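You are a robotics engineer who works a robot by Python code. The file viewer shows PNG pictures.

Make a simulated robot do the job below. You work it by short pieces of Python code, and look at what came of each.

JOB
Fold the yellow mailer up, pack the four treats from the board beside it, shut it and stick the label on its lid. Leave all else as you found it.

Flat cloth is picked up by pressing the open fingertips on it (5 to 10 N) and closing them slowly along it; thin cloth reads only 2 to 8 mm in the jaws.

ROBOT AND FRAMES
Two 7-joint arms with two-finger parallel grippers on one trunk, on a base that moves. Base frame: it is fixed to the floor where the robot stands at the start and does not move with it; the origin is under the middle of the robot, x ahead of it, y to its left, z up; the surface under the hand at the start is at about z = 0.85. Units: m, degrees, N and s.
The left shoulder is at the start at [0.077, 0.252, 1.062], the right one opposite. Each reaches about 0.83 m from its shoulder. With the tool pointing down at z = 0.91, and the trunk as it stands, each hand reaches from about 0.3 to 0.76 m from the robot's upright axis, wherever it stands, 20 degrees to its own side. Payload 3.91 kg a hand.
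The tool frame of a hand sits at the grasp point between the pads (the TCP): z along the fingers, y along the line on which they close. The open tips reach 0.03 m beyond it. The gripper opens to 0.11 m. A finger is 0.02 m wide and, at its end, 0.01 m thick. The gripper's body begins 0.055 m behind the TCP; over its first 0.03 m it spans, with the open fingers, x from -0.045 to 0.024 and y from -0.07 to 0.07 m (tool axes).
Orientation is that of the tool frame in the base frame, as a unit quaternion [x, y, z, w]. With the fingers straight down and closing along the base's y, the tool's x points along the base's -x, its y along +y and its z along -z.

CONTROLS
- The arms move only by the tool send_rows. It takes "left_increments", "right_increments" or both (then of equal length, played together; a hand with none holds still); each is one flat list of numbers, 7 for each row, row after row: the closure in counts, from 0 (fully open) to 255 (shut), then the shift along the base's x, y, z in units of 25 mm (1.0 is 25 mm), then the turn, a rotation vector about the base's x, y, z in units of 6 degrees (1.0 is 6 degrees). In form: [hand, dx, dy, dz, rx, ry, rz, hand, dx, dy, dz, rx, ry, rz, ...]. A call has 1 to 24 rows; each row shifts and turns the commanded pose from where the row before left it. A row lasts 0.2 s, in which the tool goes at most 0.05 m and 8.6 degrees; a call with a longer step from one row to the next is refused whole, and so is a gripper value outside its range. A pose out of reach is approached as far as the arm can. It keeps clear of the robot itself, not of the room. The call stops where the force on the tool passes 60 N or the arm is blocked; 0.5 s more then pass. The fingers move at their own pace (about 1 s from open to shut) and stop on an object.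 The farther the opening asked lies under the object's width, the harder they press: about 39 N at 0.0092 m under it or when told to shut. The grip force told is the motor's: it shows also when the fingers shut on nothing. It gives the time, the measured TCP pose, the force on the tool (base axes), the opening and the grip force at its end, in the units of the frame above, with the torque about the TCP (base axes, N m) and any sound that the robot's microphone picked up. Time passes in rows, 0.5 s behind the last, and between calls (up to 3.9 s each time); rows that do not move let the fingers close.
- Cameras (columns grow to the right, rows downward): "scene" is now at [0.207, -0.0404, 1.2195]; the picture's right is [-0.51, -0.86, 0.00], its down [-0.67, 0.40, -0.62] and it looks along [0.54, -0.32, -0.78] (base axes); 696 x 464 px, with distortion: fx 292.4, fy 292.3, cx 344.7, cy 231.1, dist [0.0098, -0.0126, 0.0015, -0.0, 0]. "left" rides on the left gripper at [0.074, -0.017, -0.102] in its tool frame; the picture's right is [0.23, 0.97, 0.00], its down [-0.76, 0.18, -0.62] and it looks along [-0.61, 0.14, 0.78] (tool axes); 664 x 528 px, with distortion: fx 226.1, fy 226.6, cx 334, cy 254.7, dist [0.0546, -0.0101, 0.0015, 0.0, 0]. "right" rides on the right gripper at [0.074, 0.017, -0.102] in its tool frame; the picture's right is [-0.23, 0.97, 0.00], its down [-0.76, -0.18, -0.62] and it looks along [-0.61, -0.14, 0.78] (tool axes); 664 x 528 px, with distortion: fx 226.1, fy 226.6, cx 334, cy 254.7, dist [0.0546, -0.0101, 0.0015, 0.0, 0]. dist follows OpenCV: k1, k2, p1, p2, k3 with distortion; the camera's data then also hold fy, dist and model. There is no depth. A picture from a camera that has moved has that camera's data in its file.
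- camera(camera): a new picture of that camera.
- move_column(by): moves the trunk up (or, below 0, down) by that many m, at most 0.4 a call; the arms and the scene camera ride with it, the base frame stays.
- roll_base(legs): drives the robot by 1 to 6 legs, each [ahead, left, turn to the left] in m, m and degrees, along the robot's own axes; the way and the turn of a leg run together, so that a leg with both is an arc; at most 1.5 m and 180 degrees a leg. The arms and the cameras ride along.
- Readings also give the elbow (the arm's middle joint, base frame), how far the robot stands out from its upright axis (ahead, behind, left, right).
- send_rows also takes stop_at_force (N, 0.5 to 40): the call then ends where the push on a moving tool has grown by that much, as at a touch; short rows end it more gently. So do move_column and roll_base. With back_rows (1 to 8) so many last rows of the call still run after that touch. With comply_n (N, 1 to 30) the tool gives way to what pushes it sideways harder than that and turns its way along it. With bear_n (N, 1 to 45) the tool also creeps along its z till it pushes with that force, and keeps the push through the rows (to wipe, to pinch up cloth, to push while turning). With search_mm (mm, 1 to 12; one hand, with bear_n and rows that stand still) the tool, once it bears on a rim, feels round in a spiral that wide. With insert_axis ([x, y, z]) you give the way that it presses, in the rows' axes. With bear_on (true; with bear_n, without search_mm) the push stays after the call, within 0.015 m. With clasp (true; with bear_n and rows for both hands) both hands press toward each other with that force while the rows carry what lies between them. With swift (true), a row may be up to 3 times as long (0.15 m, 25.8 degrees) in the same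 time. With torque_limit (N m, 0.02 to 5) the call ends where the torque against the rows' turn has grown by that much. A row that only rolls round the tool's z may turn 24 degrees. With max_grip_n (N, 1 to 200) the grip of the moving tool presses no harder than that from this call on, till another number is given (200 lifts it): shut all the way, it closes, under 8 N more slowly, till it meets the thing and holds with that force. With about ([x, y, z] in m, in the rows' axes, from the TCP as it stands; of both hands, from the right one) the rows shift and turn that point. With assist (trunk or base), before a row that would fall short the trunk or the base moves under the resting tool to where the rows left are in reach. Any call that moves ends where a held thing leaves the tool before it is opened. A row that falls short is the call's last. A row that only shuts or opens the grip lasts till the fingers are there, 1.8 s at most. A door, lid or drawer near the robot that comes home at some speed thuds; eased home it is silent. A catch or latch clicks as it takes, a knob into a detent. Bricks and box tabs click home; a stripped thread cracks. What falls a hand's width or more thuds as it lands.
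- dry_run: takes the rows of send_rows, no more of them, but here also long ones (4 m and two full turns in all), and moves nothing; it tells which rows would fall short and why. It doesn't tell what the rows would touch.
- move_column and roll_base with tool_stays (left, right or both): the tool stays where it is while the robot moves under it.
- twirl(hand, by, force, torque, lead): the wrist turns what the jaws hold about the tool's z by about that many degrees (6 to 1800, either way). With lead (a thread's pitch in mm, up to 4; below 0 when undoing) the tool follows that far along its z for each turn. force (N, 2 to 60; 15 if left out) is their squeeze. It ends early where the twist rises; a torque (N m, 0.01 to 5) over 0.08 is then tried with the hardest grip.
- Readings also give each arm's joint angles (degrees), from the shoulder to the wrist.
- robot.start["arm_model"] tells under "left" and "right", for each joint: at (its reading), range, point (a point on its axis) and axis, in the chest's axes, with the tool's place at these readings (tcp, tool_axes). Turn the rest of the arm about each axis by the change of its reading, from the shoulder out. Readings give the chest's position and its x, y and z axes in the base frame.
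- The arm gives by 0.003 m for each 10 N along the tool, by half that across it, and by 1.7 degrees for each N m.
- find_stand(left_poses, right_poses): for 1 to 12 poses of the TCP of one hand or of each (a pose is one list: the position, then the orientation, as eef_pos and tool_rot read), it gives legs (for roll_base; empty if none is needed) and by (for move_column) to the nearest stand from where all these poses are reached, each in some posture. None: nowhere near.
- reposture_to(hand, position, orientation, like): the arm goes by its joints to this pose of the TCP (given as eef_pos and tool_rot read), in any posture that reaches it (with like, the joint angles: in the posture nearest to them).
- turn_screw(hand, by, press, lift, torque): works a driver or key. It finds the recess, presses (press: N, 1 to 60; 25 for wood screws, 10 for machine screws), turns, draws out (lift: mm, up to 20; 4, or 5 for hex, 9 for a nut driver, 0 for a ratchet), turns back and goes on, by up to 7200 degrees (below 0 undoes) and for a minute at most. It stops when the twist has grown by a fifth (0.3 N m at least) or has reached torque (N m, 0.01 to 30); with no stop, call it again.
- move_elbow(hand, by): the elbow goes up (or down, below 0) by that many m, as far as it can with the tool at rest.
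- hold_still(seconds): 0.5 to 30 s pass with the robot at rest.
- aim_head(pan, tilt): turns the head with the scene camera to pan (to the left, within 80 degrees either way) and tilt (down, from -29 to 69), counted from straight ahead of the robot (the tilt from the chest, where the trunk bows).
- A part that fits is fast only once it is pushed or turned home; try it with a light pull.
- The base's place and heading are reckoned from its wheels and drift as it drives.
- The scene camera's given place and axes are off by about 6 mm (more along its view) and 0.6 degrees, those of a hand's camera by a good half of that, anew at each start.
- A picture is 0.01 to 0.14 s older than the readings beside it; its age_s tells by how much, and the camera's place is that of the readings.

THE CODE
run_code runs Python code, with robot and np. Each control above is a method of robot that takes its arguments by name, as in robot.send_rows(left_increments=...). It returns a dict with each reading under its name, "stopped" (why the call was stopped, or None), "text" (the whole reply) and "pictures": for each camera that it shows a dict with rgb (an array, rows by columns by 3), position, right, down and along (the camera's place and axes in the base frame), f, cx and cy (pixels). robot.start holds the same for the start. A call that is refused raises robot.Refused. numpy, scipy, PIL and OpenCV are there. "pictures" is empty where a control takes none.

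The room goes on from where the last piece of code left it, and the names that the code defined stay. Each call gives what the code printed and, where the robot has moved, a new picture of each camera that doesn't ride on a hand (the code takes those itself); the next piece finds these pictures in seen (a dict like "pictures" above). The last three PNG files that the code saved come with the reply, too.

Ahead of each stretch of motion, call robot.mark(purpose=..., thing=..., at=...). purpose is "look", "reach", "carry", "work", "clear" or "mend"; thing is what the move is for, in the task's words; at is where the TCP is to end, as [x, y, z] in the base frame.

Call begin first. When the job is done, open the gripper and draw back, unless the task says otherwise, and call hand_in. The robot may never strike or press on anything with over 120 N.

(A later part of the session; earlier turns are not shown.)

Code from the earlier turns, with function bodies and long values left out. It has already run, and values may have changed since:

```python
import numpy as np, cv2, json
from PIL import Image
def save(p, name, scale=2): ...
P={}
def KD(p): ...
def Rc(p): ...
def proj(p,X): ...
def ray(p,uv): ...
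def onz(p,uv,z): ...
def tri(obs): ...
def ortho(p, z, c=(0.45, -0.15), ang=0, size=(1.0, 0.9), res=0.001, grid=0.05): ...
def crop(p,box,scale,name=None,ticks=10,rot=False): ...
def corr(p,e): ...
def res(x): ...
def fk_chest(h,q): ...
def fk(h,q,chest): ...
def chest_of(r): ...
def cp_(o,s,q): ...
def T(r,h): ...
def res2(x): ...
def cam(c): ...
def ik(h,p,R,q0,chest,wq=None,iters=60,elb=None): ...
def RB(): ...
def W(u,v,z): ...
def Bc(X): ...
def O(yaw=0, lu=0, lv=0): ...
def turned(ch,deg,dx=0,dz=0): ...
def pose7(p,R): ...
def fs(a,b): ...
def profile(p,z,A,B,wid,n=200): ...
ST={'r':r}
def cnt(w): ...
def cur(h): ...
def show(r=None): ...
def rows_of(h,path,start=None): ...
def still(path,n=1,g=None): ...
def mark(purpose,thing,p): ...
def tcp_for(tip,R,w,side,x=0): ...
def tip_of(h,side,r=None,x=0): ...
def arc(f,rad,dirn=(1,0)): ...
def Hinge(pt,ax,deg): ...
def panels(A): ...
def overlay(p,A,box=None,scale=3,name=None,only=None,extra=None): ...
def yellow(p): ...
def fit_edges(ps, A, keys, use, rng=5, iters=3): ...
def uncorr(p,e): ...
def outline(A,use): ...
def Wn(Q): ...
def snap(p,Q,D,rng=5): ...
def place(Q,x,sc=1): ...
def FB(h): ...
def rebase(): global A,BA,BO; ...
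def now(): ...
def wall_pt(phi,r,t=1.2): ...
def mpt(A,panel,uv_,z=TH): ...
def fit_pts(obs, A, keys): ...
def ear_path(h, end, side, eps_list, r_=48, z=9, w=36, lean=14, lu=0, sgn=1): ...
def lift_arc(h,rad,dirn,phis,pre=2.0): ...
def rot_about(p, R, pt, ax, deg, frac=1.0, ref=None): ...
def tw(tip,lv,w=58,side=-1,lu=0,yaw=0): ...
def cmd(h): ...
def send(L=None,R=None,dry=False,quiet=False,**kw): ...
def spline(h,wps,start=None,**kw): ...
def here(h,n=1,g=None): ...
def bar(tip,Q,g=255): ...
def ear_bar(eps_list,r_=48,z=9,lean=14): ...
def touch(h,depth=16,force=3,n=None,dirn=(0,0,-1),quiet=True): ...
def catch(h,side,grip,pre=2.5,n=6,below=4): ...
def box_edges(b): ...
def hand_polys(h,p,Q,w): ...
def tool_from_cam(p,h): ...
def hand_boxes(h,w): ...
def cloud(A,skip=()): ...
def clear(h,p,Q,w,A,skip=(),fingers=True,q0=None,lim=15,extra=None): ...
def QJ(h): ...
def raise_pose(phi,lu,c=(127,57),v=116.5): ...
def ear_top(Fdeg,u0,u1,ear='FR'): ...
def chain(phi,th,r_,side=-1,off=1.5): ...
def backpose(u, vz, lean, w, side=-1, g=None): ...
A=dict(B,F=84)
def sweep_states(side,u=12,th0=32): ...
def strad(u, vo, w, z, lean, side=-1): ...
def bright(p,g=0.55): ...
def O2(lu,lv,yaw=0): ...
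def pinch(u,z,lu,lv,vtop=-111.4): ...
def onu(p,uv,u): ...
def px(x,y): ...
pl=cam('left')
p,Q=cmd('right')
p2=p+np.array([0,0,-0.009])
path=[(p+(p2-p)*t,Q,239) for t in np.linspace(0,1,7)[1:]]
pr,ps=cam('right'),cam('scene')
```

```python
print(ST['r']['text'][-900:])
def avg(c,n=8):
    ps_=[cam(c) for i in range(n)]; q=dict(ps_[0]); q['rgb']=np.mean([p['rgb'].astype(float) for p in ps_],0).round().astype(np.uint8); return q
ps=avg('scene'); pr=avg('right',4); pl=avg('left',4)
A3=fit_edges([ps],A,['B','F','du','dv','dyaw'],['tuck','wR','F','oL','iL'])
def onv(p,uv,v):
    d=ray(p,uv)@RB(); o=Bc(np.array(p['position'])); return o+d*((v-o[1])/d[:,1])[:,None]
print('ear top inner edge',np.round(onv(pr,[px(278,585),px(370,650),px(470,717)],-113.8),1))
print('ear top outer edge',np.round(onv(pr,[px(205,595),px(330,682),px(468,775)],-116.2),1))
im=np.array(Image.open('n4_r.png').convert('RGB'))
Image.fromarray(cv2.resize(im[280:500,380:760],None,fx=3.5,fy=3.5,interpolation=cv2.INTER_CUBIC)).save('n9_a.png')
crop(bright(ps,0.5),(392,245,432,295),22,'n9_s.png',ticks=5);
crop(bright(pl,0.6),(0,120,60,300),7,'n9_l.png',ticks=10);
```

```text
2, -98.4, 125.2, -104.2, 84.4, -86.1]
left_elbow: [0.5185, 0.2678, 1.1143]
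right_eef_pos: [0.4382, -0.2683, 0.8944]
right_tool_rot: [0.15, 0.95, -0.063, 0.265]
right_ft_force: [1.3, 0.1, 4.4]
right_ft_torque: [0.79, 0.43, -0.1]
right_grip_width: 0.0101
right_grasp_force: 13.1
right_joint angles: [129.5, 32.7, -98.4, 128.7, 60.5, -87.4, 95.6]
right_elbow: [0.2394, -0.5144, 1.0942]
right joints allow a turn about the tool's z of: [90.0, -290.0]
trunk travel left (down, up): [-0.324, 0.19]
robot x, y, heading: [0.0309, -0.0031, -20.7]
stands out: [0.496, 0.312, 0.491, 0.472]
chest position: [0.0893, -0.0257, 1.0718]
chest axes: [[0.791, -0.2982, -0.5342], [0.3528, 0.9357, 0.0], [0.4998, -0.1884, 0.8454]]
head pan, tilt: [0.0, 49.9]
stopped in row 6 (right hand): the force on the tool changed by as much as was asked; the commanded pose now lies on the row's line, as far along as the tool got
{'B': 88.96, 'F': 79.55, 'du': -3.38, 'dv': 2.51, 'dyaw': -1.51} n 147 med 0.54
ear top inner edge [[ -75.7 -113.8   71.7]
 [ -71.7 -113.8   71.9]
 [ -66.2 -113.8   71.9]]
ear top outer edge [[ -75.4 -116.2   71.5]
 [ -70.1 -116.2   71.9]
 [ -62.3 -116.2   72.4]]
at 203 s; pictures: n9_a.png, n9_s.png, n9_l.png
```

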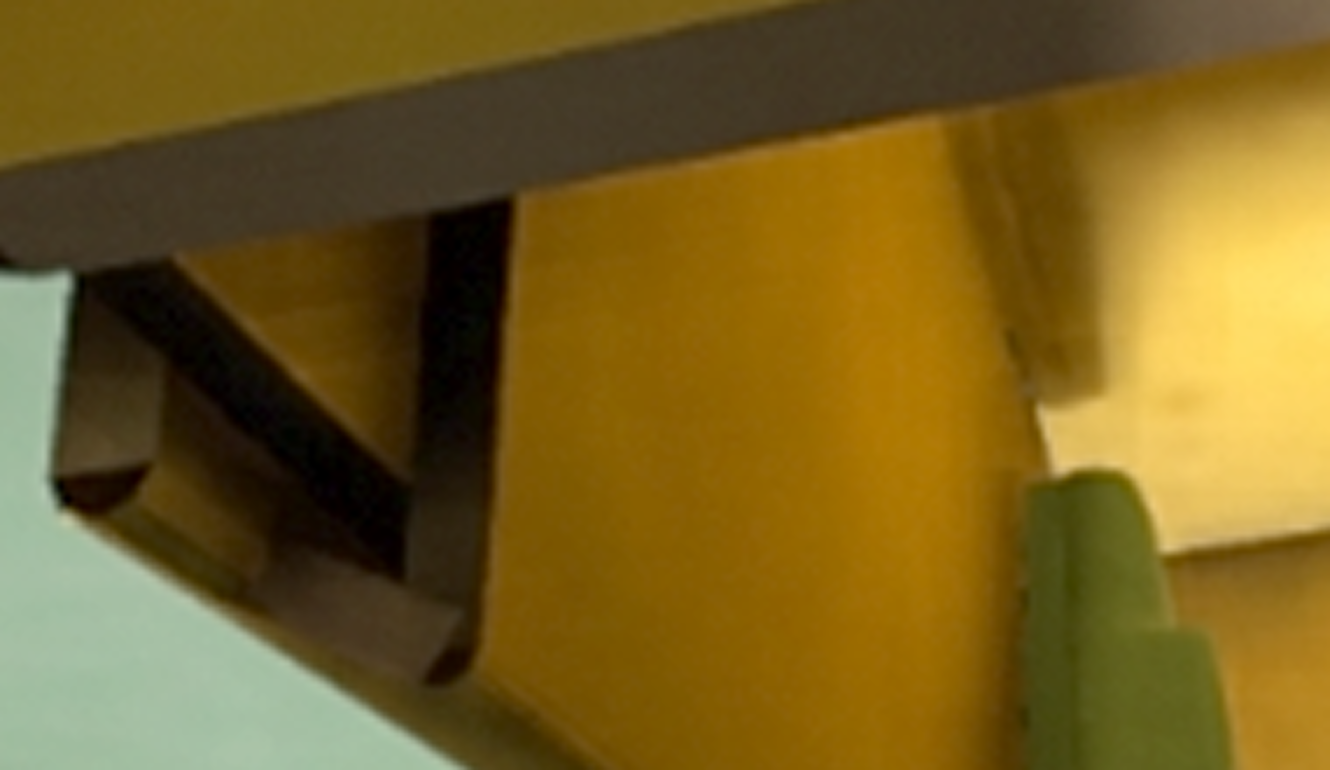

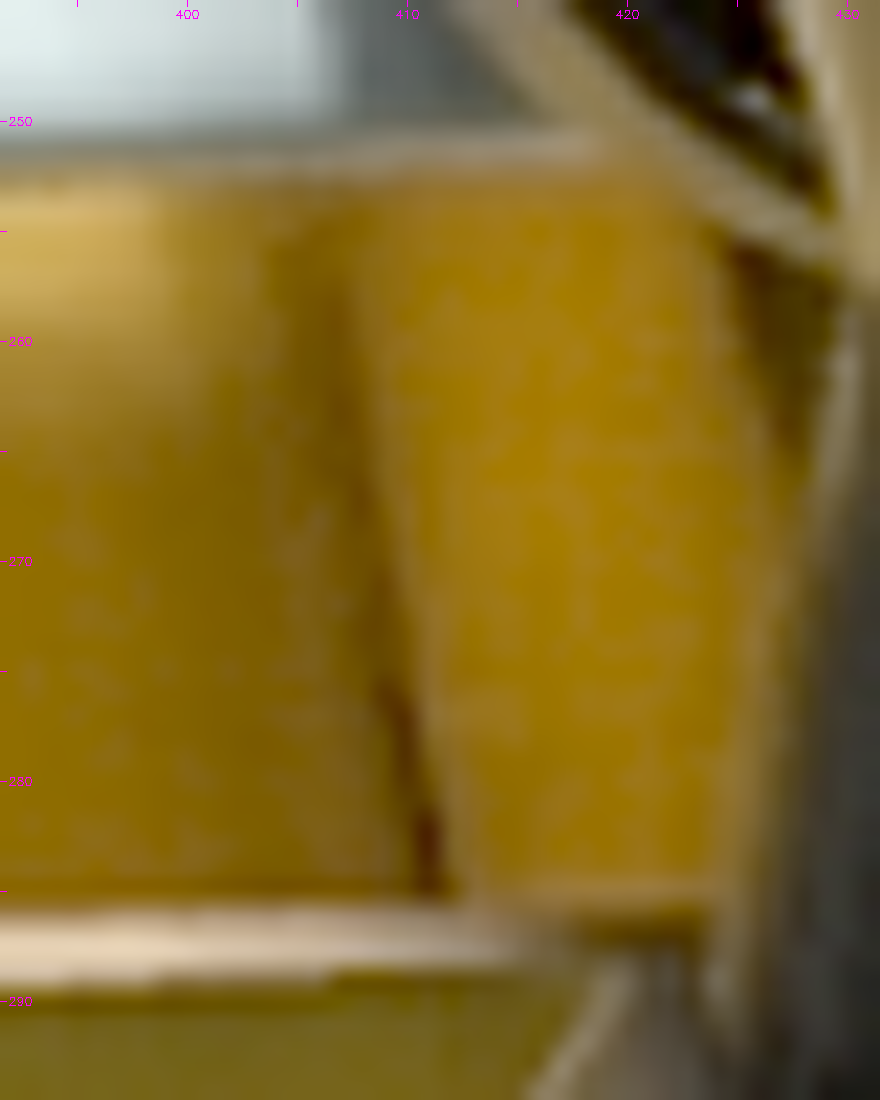

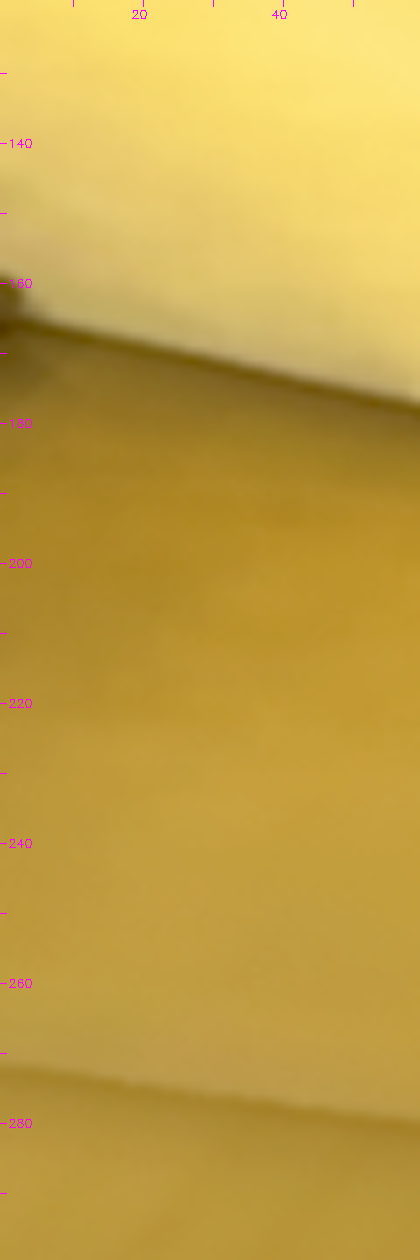

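```python
crop(bright(pl,0.5),(325,0,425,220),6,'n10_l.png',ticks=10);
crop(bright(pl,0.6),(470,100,664,280),6,'n10_l2.png',ticks=10);
print(list(P.keys()))
print(np.round(Bc(np.array(pl['position'])),1))
def px(x,y): return (170+x/6-.5,130+y/6-.5)
print('front wall top',np.round(Bc(onz(pr,[px(100,593),px(1380,397),px(10,533),px(1380,288)],0.85+0.0755)),1))
```

```text
['scene', 'left', 'right', 'card', 's1', 'l1', 'r1', 'l2', 's2', 'r2', 'r3', 's3', 'l3', 's4', 's5', 'r5', 'l5', 's6', 'r7', 's7', 'r8', 's8', 'r9', 's9', 's10', 'r10', 'l9', 'cardfull', 'l8', 'l10', 'l11']
[-90.3  93.6 121.6]
front wall top [[ -82.5 -112.4   75.5]
 [ -81.5  -85.5   75.5]
 [ -85.  -112.    75.5]
 [ -84.8  -85.7   75.5]]
at 203 s; pictures: n10_l.png, n10_l2.png
```

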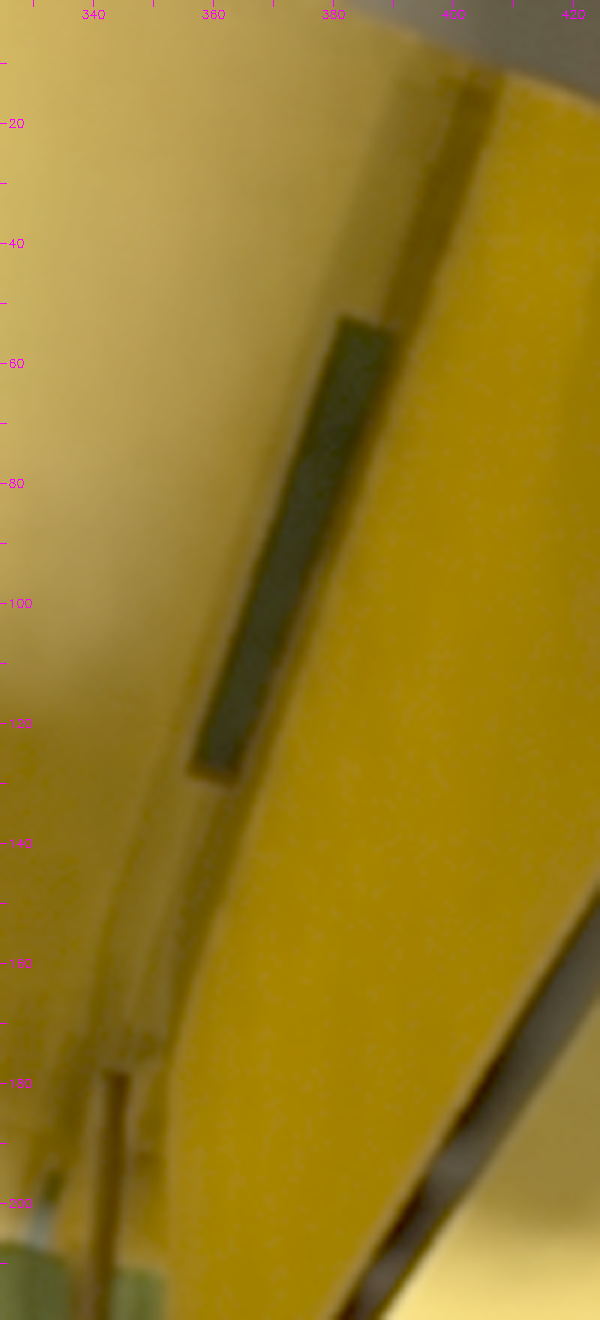

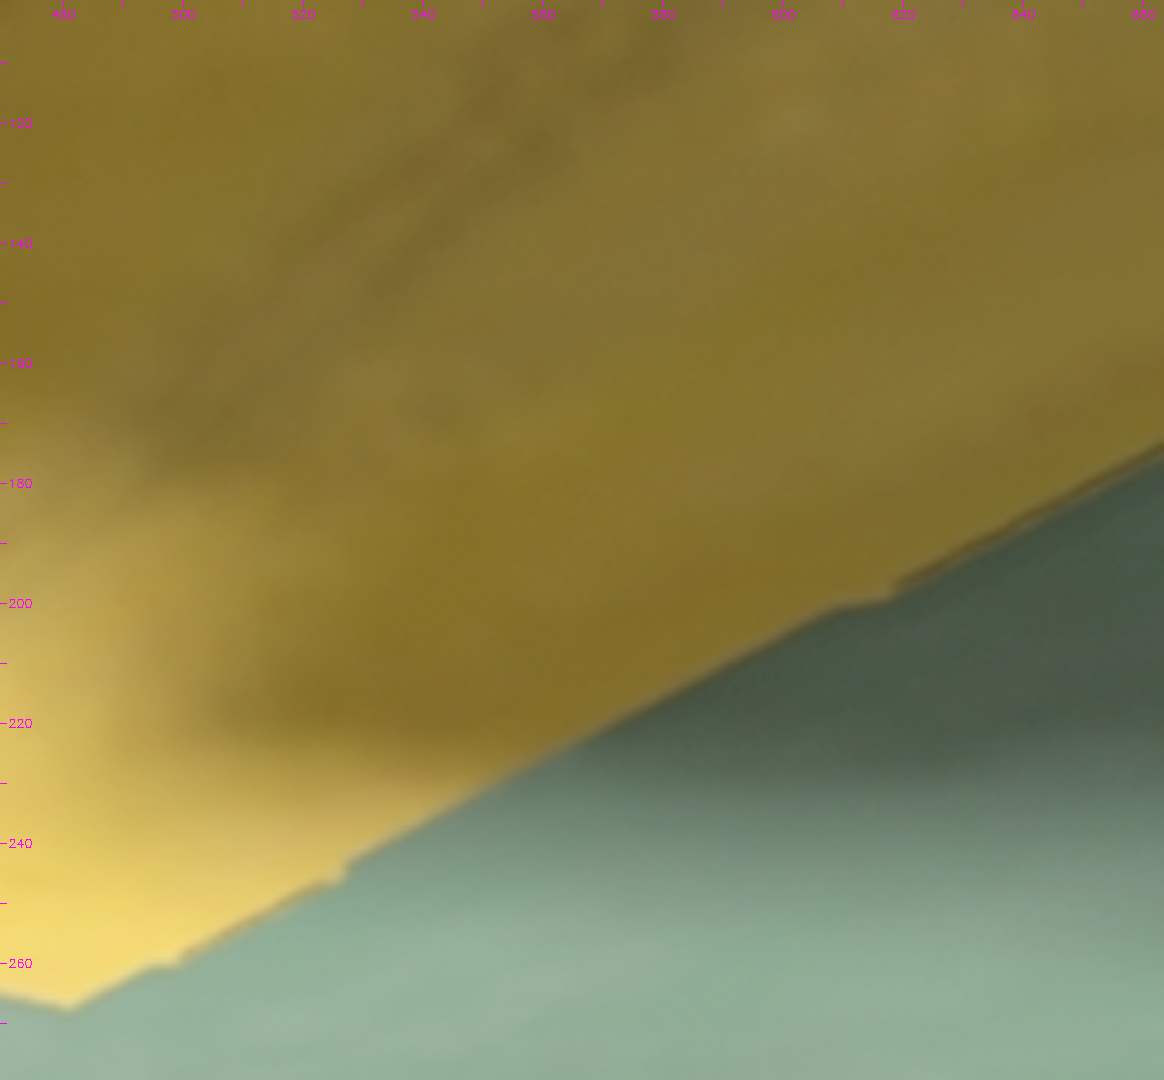

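```python
def px(x,y): return (325+x/6-.5,y/6-.5)
print('slot',np.round(Bc(onz(pl,[px(341,316),px(396,331),px(190,772),px(238,787)],0.8524)),1))
print('ear bottom edge',np.round(Bc(onz(pl,[px(503,75),px(400,350),px(243,800),px(175,1020)],0.8555)),1))
def px(x,y): return (470+x/6-.5,100+y/6-.5)
print('tabs',np.round(Bc(onz(pl,[px(70,1010),px(150,967),px(178,966),px(325,884),px(343,882),px(347,863),px(835,608),px(893,598),px(895,583),px(1160,442),px(1160,458)],0.8524)),1))
print('creases',np.round(Bc(onz(pl,[px(300,250),px(375,290),px(520,70),px(620,90)],0.8524)),1))
for k in ['r8','r9','r10','l8','l9','l10','l11','r7','r5','l5','r3','l3']:
    print(k,np.round(Bc(np.array(P[k]['position']))))
im=np.array(Image.open('n1_r.png').convert('RGB'))
a=cv2.resize(im[150:330,600:720],None,fx=7,fy=7,interpolation=cv2.INTER_CUBIC); Image.fromarray(a).save('n11.png')
```

```text
slot [[-53.8 111.3   2.4]
 [-54.1 115.2   2.4]
 [-22.4 111.3   2.4]
 [-22.4 115.8   2.4]]
ear bottom edge [[-66.9 115.4   5.5]
 [-54.2 115.3   5.5]
 [-23.2 116.    5.5]
 [ -0.  117.5   5.5]]
tabs [[ 77.2 276.3   2.4]
 [ 61.4 276.1   2.4]
 [ 59.7 279.3   2.4]
 [ 34.9 278.    2.4]
 [ 33.7 279.6   2.4]
 [ 30.  276.    2.4]
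 [-21.  276.2   2.4]
 [-23.6 279.4   2.4]
 [-25.  277.2   2.4]
 [-43.2 277.    2.4]
 [-42.  279.2   2.4]]
creases [[-38.6 193.5   2.4]
 [-37.3 202.5   2.4]
 [-53.9 195.6   2.4]
 [-54.6 203.7   2.4]]
r8 [ -58. -171.  117.]
r9 [-63. -81. 168.]
r10 [ 41. -78. 151.]
l8 [-129.   82.  135.]
l9 [-93.  94. 122.]
l10 [107.  99. 190.]
l11 [-94.  95. 121.]
r7 [-137. -158.  181.]
r5 [-113. -139.  151.]
l5 [-29.  23. 131.]
r3 [-100. -164.  163.]
l3 [-28.  24. 130.]
at 203 s; pictures: n11.png
```

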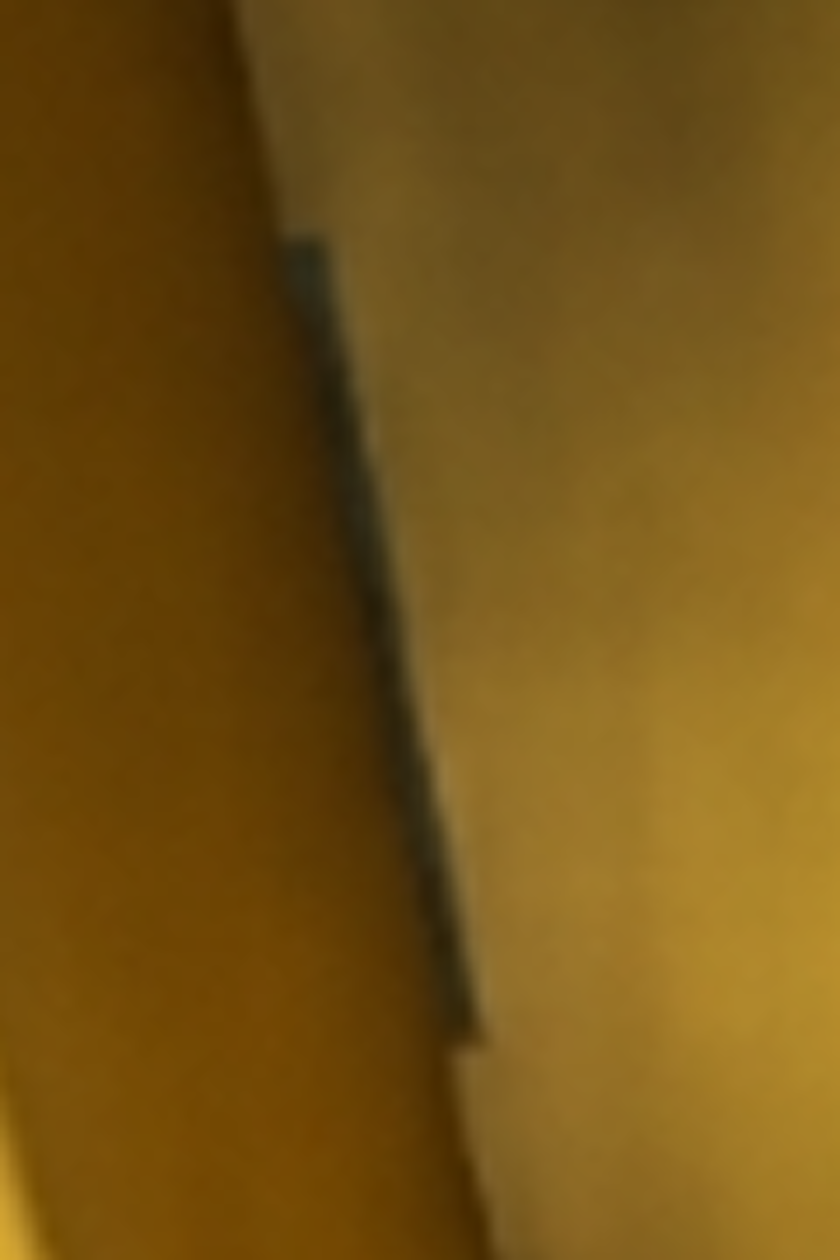

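```python
ims=[]
for k in ['r8','r7','r5','r9']:
    ims.append(cv2.resize(bright(P[k],0.7)['rgb'],None,fx=1,fy=1))
Image.fromarray(np.vstack([np.hstack(ims[:2]),np.hstack(ims[2:])])).save('n12.png')
import glob,os
fs=sorted(glob.glob('*.png'),key=os.path.getmtime); print(fs[-70:])
```

```text
['scene0.png', 'left0.png', 'right0.png', 'card.png', 'c3.png', 's1.png', 'c2.png', 'c1.png', 'o2.png', 'h.png', 'o1.png', 'z1.png', 'z2.png', 'n1_r.png', 'n1_l.png', 'n1_s.png', 'n2_r.png', 'n2_s.png', 'n2_ro.png', 'n3_r.png', 'n3_s.png', 'n4_r.png', 'n4_s.png', 'n5_r.png', 'n6_s.png', 'n6_so.png', 'n6_l.png', 'n7_r.png', 'n7_s.png', 'n8_r.png', 'n8_s.png', 'n9_a.png', 'n9_s.png', 'n9_l.png', 'n10_l.png', 'n10_l2.png', 'n11.png', 'n12.png']
at 203 s; pictures: n12.png
```

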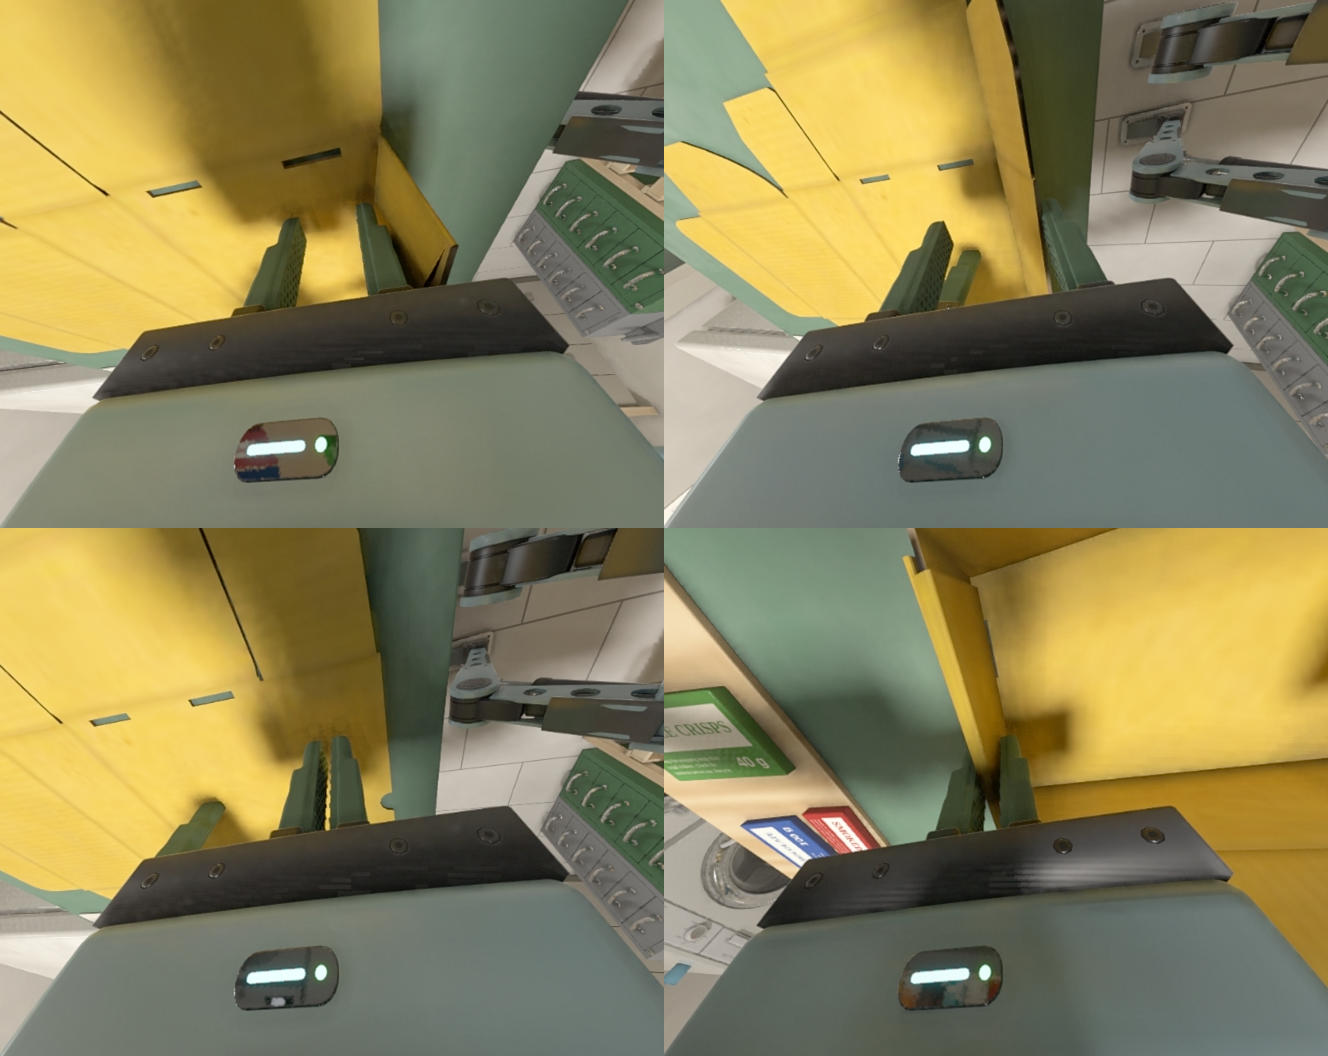

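```python
pl=avg('left',10)
a=crop(pl,(590,150,664,215),16,None,ticks=0).astype(float); a=np.clip((a/ a.max())**0.8*255,0,255).astype(np.uint8)
b=crop(pl,(475,225,549,275),16,None,ticks=0)
Image.fromarray(np.vstack([a,b])).save('n13.png')
ims=[]
for k in ['r10','l10','l8','l1','r1','r2']:
    ims.append(bright(P[k],0.7)['rgb'])
Image.fromarray(np.vstack([np.hstack(ims[:3]),np.hstack(ims[3:])])).save('n13b.png')
```

```text
at 203 s; pictures: n13.png, n13b.png
```

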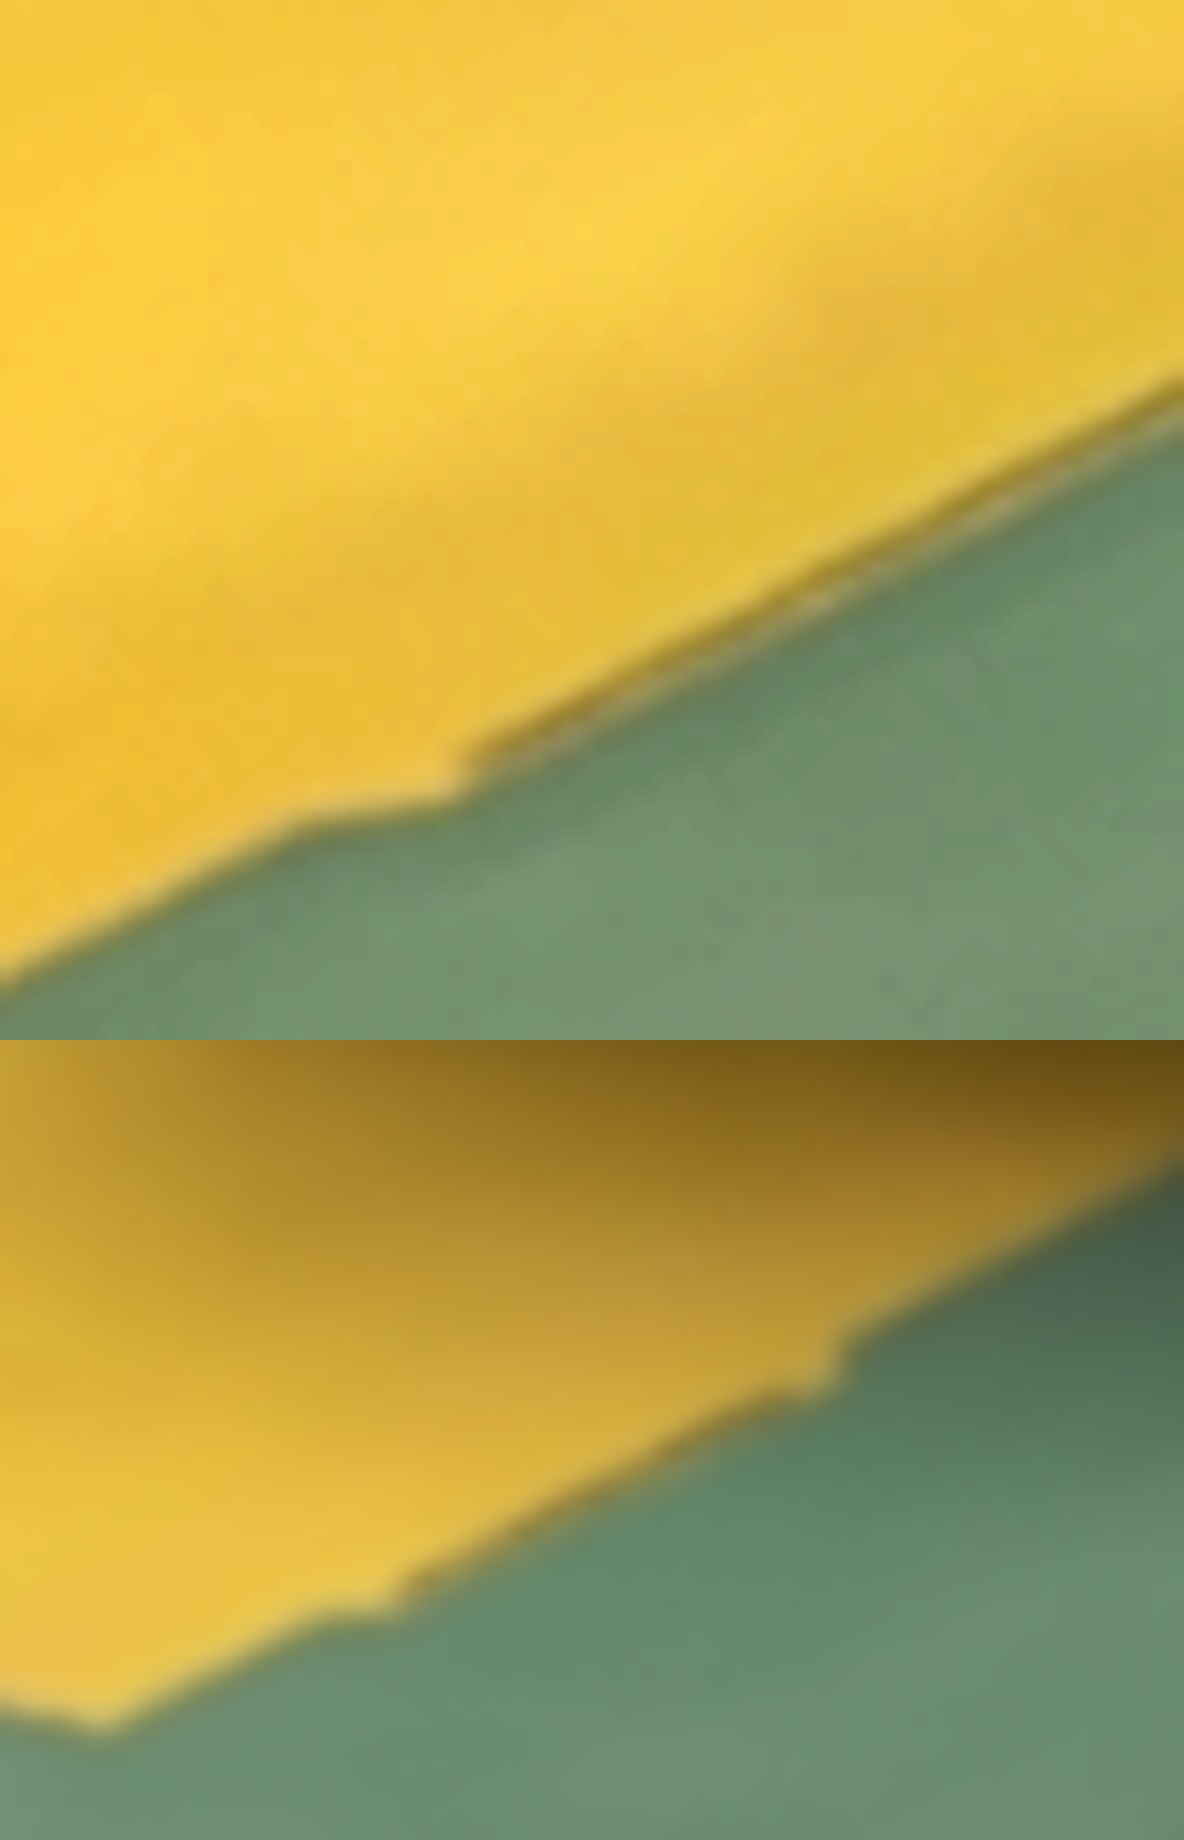

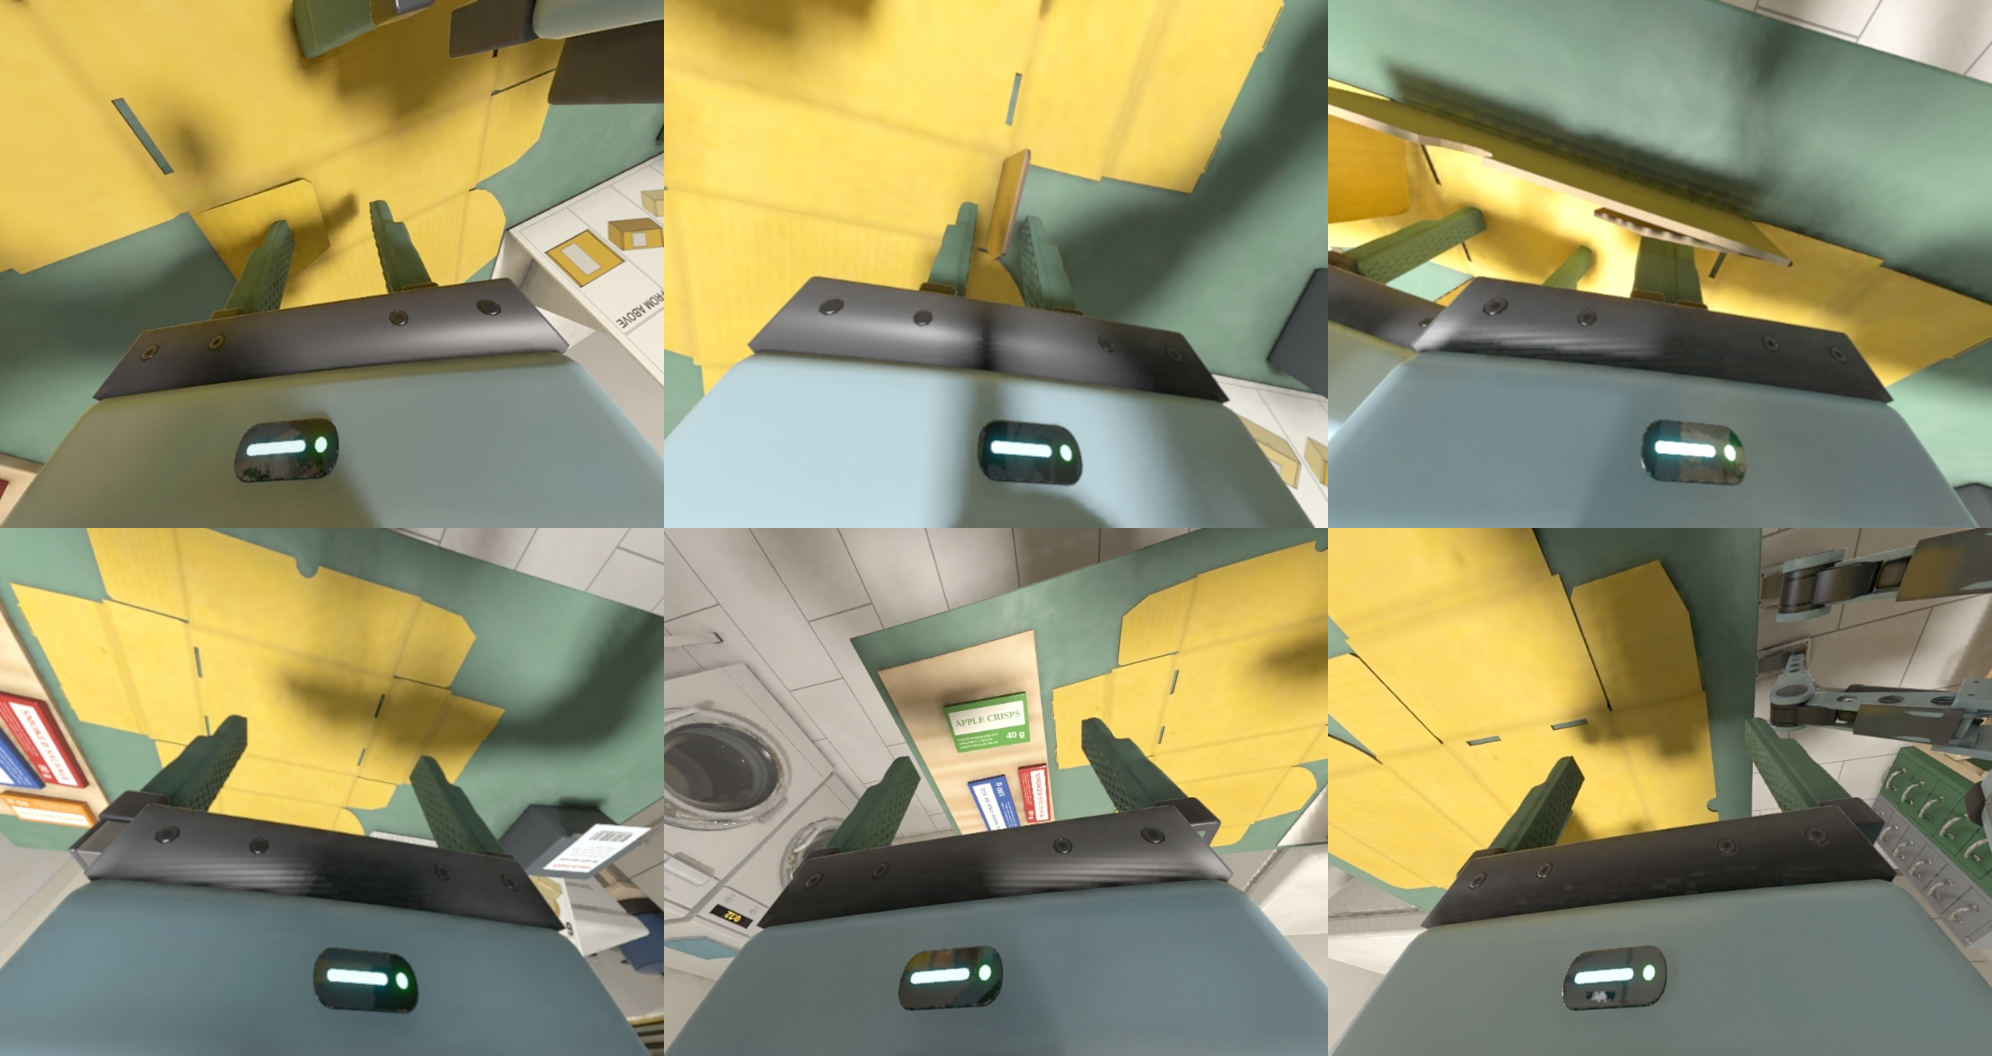

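```python
p,Q=cmd('right')
path=[(p-[0,0,d/1000],Q,g) for d,g in [(3,239),(6,239),(9,231),(12,231),(14,231),(15,231),(15,231),(15,231)]]
r=send(R=path)
pr,ps=cam('right'),avg('scene',4)
crop(bright(pr,0.6),(170,130,400,320),5,'n14_r.png');
crop(bright(ps,0.5),(392,245,432,295),16,'n14_s.png',ticks=5);
```

```text
t 204.4 stopped: None
  left uvz [ 13.8 114.8  55.6] yaw 1.8 lu -21.1 lv -0.7 F [3.  0.6 3.7] T [ 0.01 -0.04  0.  ] w 2.1 g 39.0 q [134, 36, -98, 125, -104, 84, -86]
  right uvz [   9.4 -113.1   42.4] yaw 0.0 lu -31.2 lv 3.2 F [ 3.4 -3.4 31. ] T [ 0.27  1.43 -0.01] w 11.6 g 5.6 q [129, 32, -99, 128, 60, -88, 95]
  > right joints allow a turn about the tool's z of: [100.0, -290.0]
at 205 s; pictures: scene, n14_r.png, n14_s.png
```

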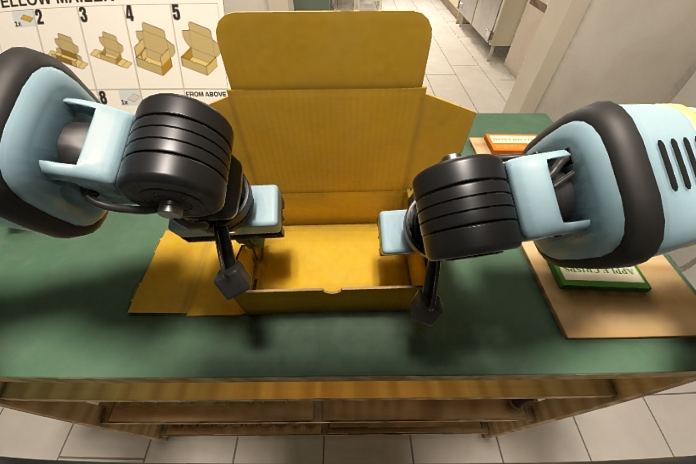

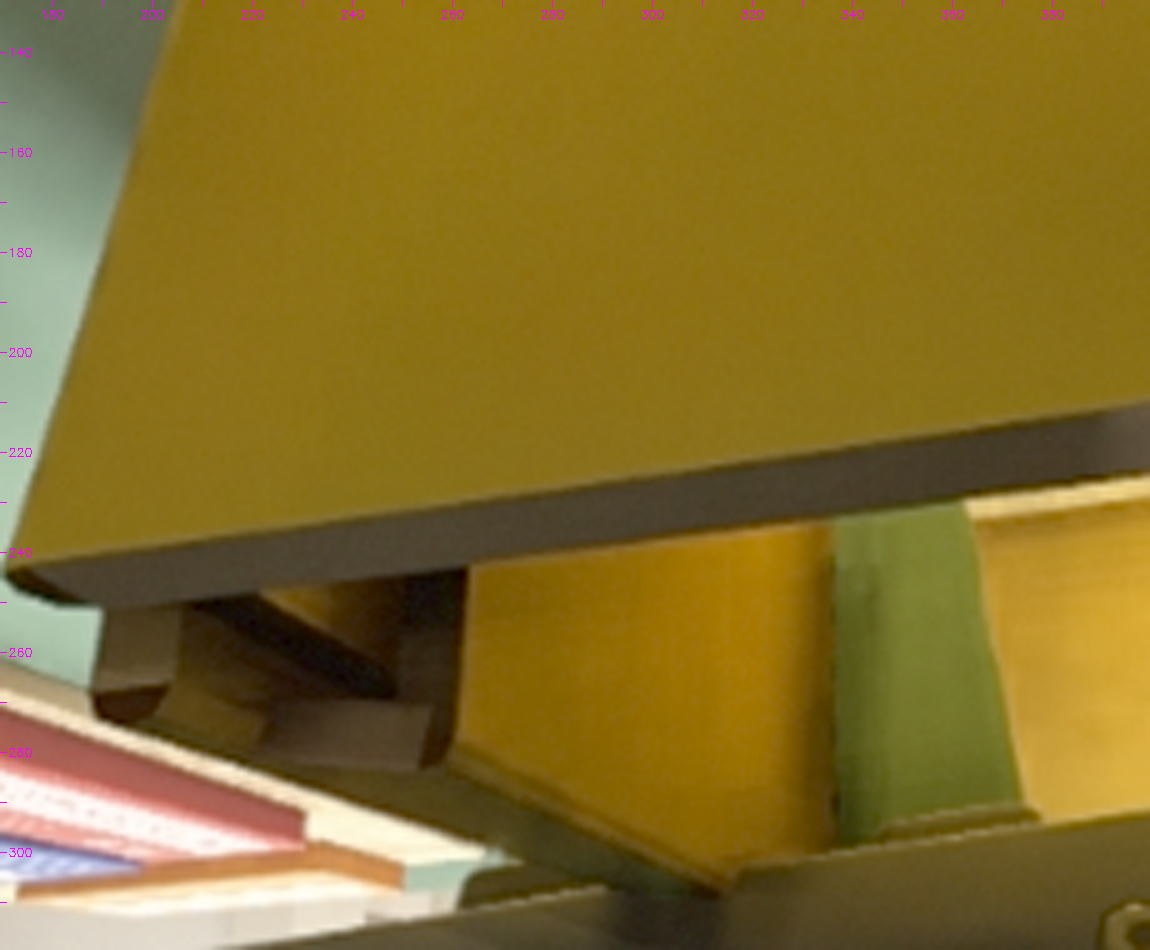

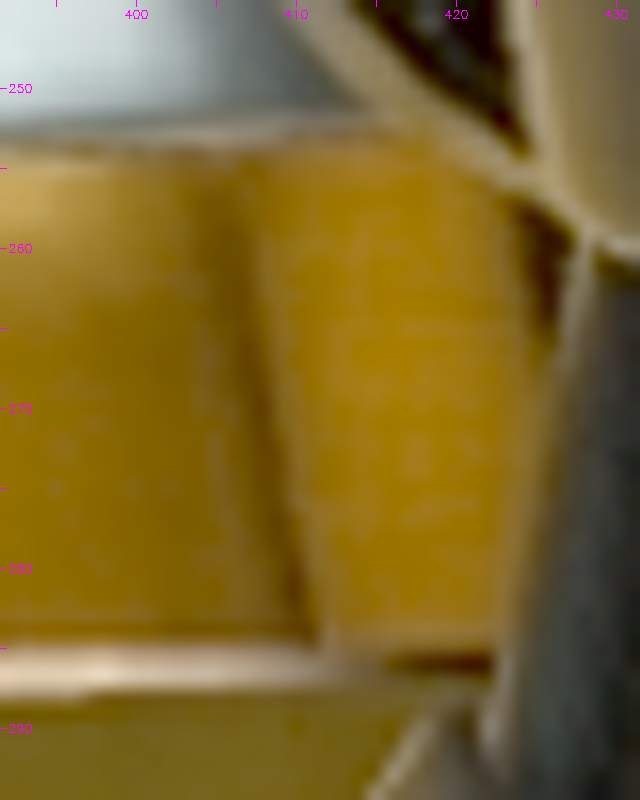

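```python
print([k for k in r.keys()]); print(r['text'])
def px(x,y): return (170+x/5-.5,130+y/5-.5)
print('spine',np.round(onu(pr,[px(275,697),px(430,708),px(418,768),px(265,755)],-72.3),1))
print('outer',np.round(onu(pr,[px(92,692),px(168,685)],-77.8),1))
```

```text
['stopped', 'text', 'time_s', 'left_eef_pos', 'left_tool_rot', 'left_ft_force', 'left_mean force', 'left_ft_torque', 'left_grip_width', 'left_grasp_force', 'left_joint angles', 'left_elbow', 'right_eef_pos', 'right_tool_rot', 'right_ft_force', 'right_mean force', 'right_ft_torque', 'right_grip_width', 'right_grasp_force', 'right_joint angles', 'right_elbow', "right joints allow a turn about the tool's z of", 'trunk travel left (down, up)', 'robot x, y, heading', 'stands out', 'chest position', 'chest axes', 'head pan, tilt', 'pictures']
time_s: 204.4
left_eef_pos: [0.5148, -0.0537, 0.9056]
left_tool_rot: [0.143, 0.973, -0.026, 0.181]
left_ft_force: [3.0, -0.4, 3.7]
left_mean force: [2.23, -0.73, 2.9]
left_ft_torque: [0.0, -0.04, 0.0]
left_grip_width: 0.0021
left_grasp_force: 39.0
left_joint angles: [133.8, 36.2, -98.4, 125.0, -104.2, 84.4, -86.1]
left_elbow: [0.5184, 0.263, 1.115]
right_eef_pos: [0.4385, -0.2685, 0.8924]
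right_tool_rot: [0.147, 0.952, -0.07, 0.261]
right_ft_force: [2.2, -4.3, 31.0]
right_mean force: [1.68, -5.2, 31.68]
right_ft_torque: [0.71, 1.27, -0.01]
right_grip_width: 0.0116
right_grasp_force: 5.6
right_joint angles: [129.1, 32.1, -98.6, 128.2, 60.5, -88.0, 94.9]
right_elbow: [0.2407, -0.5118, 1.0942]
right joints allow a turn about the tool's z of: [100.0, -290.0]
trunk travel left (down, up): [-0.324, 0.19]
robot x, y, heading: [0.0309, -0.0032, -20.7]
stands out: [0.496, 0.312, 0.491, 0.469]
chest position: [0.0882, -0.0261, 1.0722]
chest axes: [[0.7914, -0.2986, -0.5334], [0.353, 0.9356, 0.0001], [0.499, -0.1883, 0.8459]]
head pan, tilt: [0.0, 49.9]
spine [[ -72.3 -115.6   75.2]
 [ -72.3 -110.    76.2]
 [ -72.3 -110.3   78.2]
 [ -72.3 -115.7   77.1]]
outer [[ -77.8 -117.2   76.4]
 [ -77.8 -114.8   76.5]]
at 205 s; pictures: none, as the robot has not moved
```

```python
p,Q=cmd('right')
path=[(p-[0,0,d/1000],Q,g) for d,g in [(1,240),(2,240),(3,240),(3,240)]]
r=send(R=path)
pr,ps=cam('right'),avg('scene',4)
crop(bright(pr,0.6),(170,130,400,320),5,'n15_r.png');
crop(bright(ps,0.5),(392,245,432,295),16,'n15_s.png',ticks=5);
```

```text
t 205.6 stopped: None
  left uvz [ 13.5 115.   55.6] yaw 1.8 lu -21.1 lv -0.7 F [3.4 0.7 1.8] T [-0.01 -0.03 -0.03] w 2.1 g 39.0 q [134, 36, -98, 125, -104, 84, -86]
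  right uvz [   9.3 -113.1   42.2] yaw -0.1 lu -31.1 lv 2.7 F [ 2.8 -4.6 37.9] T [ 0.71  1.6  -0.06] w 10.4 g 19.8 q [129, 32, -98, 128, 60, -88, 95]
  > right joints allow a turn about the tool's z of: [100.0, -290.0]
at 206 s; pictures: scene, n15_r.png, n15_s.png
```

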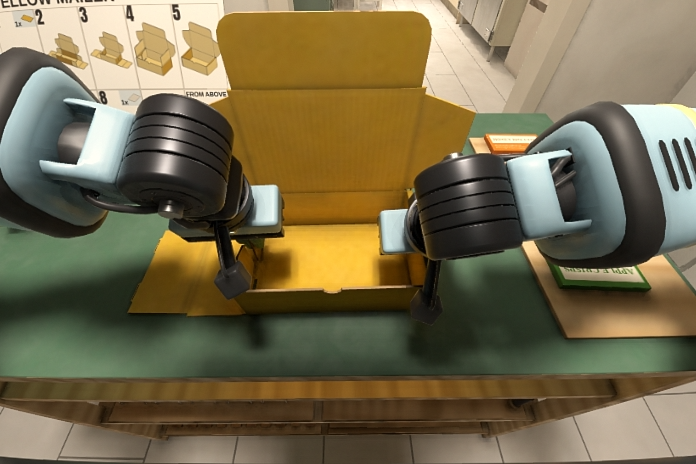

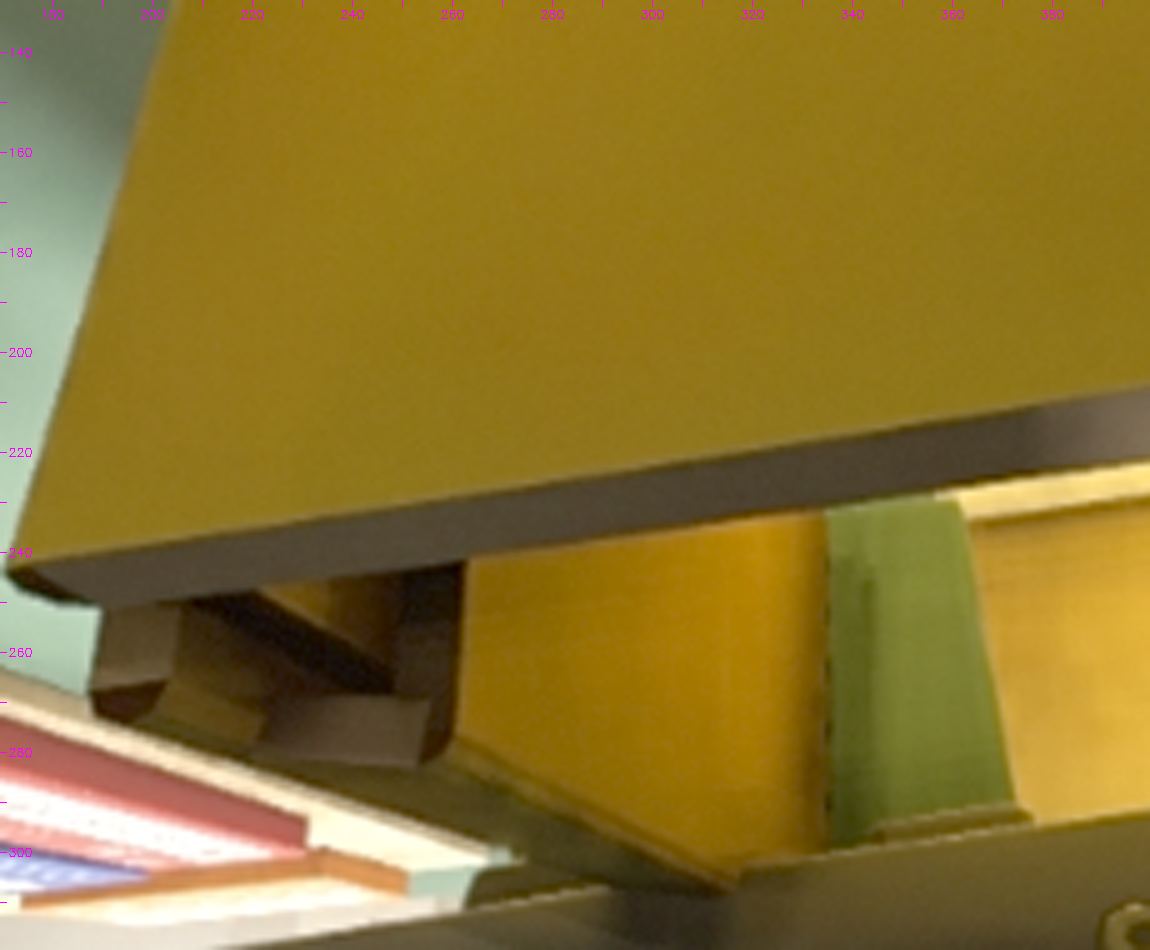

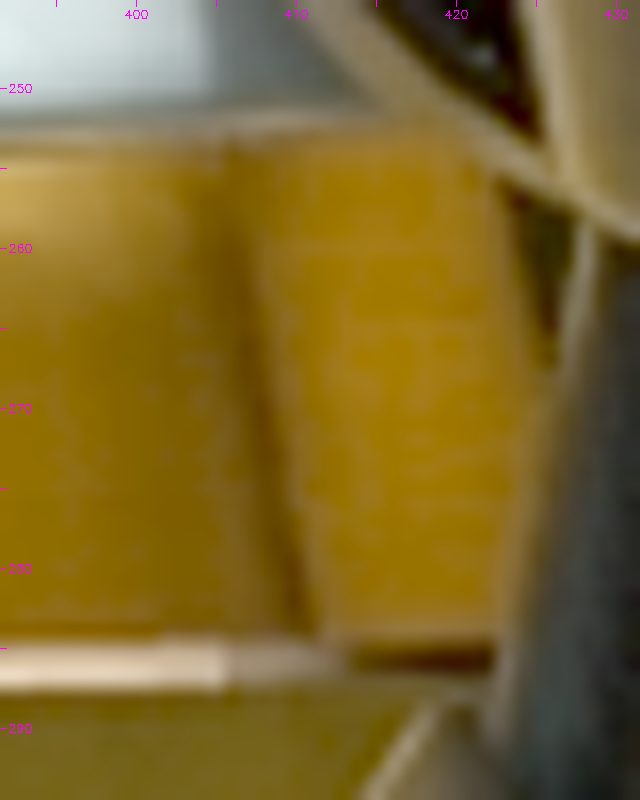

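```python
p,Q=cmd('right'); print(np.round(Bc(p),1))
wps=[pinch(9.5,40,-31.5,3,-111.6)+(cnt(13),),pinch(9.5,48,-29,2,-111.8)+(cnt(17),),pinch(9.5,56,-18,1,-112)+(cnt(19),),pinch(9.5,58,-14,1,-112)+(cnt(19),)]
path=spline('right',wps,n=7)
path=[(p,Q,cnt(19)) for p,Q,g in path]
mark('work','right inner wall of the yellow mailer',path[-1][0])
r=send(R=path)
pr,ps=avg('right',4),avg('scene',4)
crop(bright(pr,0.6),(200,40,420,310),5,'n16_r.png');
crop(bright(ps,0.5),(392,245,442,305),16,'n16_s.png',ticks=5);
```

```text
[   9.1 -113.    26.4]
t 207.6 stopped: None
  left uvz [ 13.3 115.   55.7] yaw 1.6 lu -20.9 lv -0.6 F [-0.9 -0.3  3.4] T [0.01 0.   0.05] w 2.1 g 38.9 q [135, 36, -98, 125, -103, 85, -86]
  right uvz [   8.9 -113.1   58. ] yaw 0.6 lu -15.3 lv 2.3 F [-0.2 -1.1 -0.2] T [0.03 0.   0.02] w 18.5 g 0.1 q [132, 32, -94, 119, 82, -88, 84]
  > right joints allow a turn about the tool's z of: [90.0, -250.0]
at 208 s; pictures: scene, n16_r.png, n16_s.png
```

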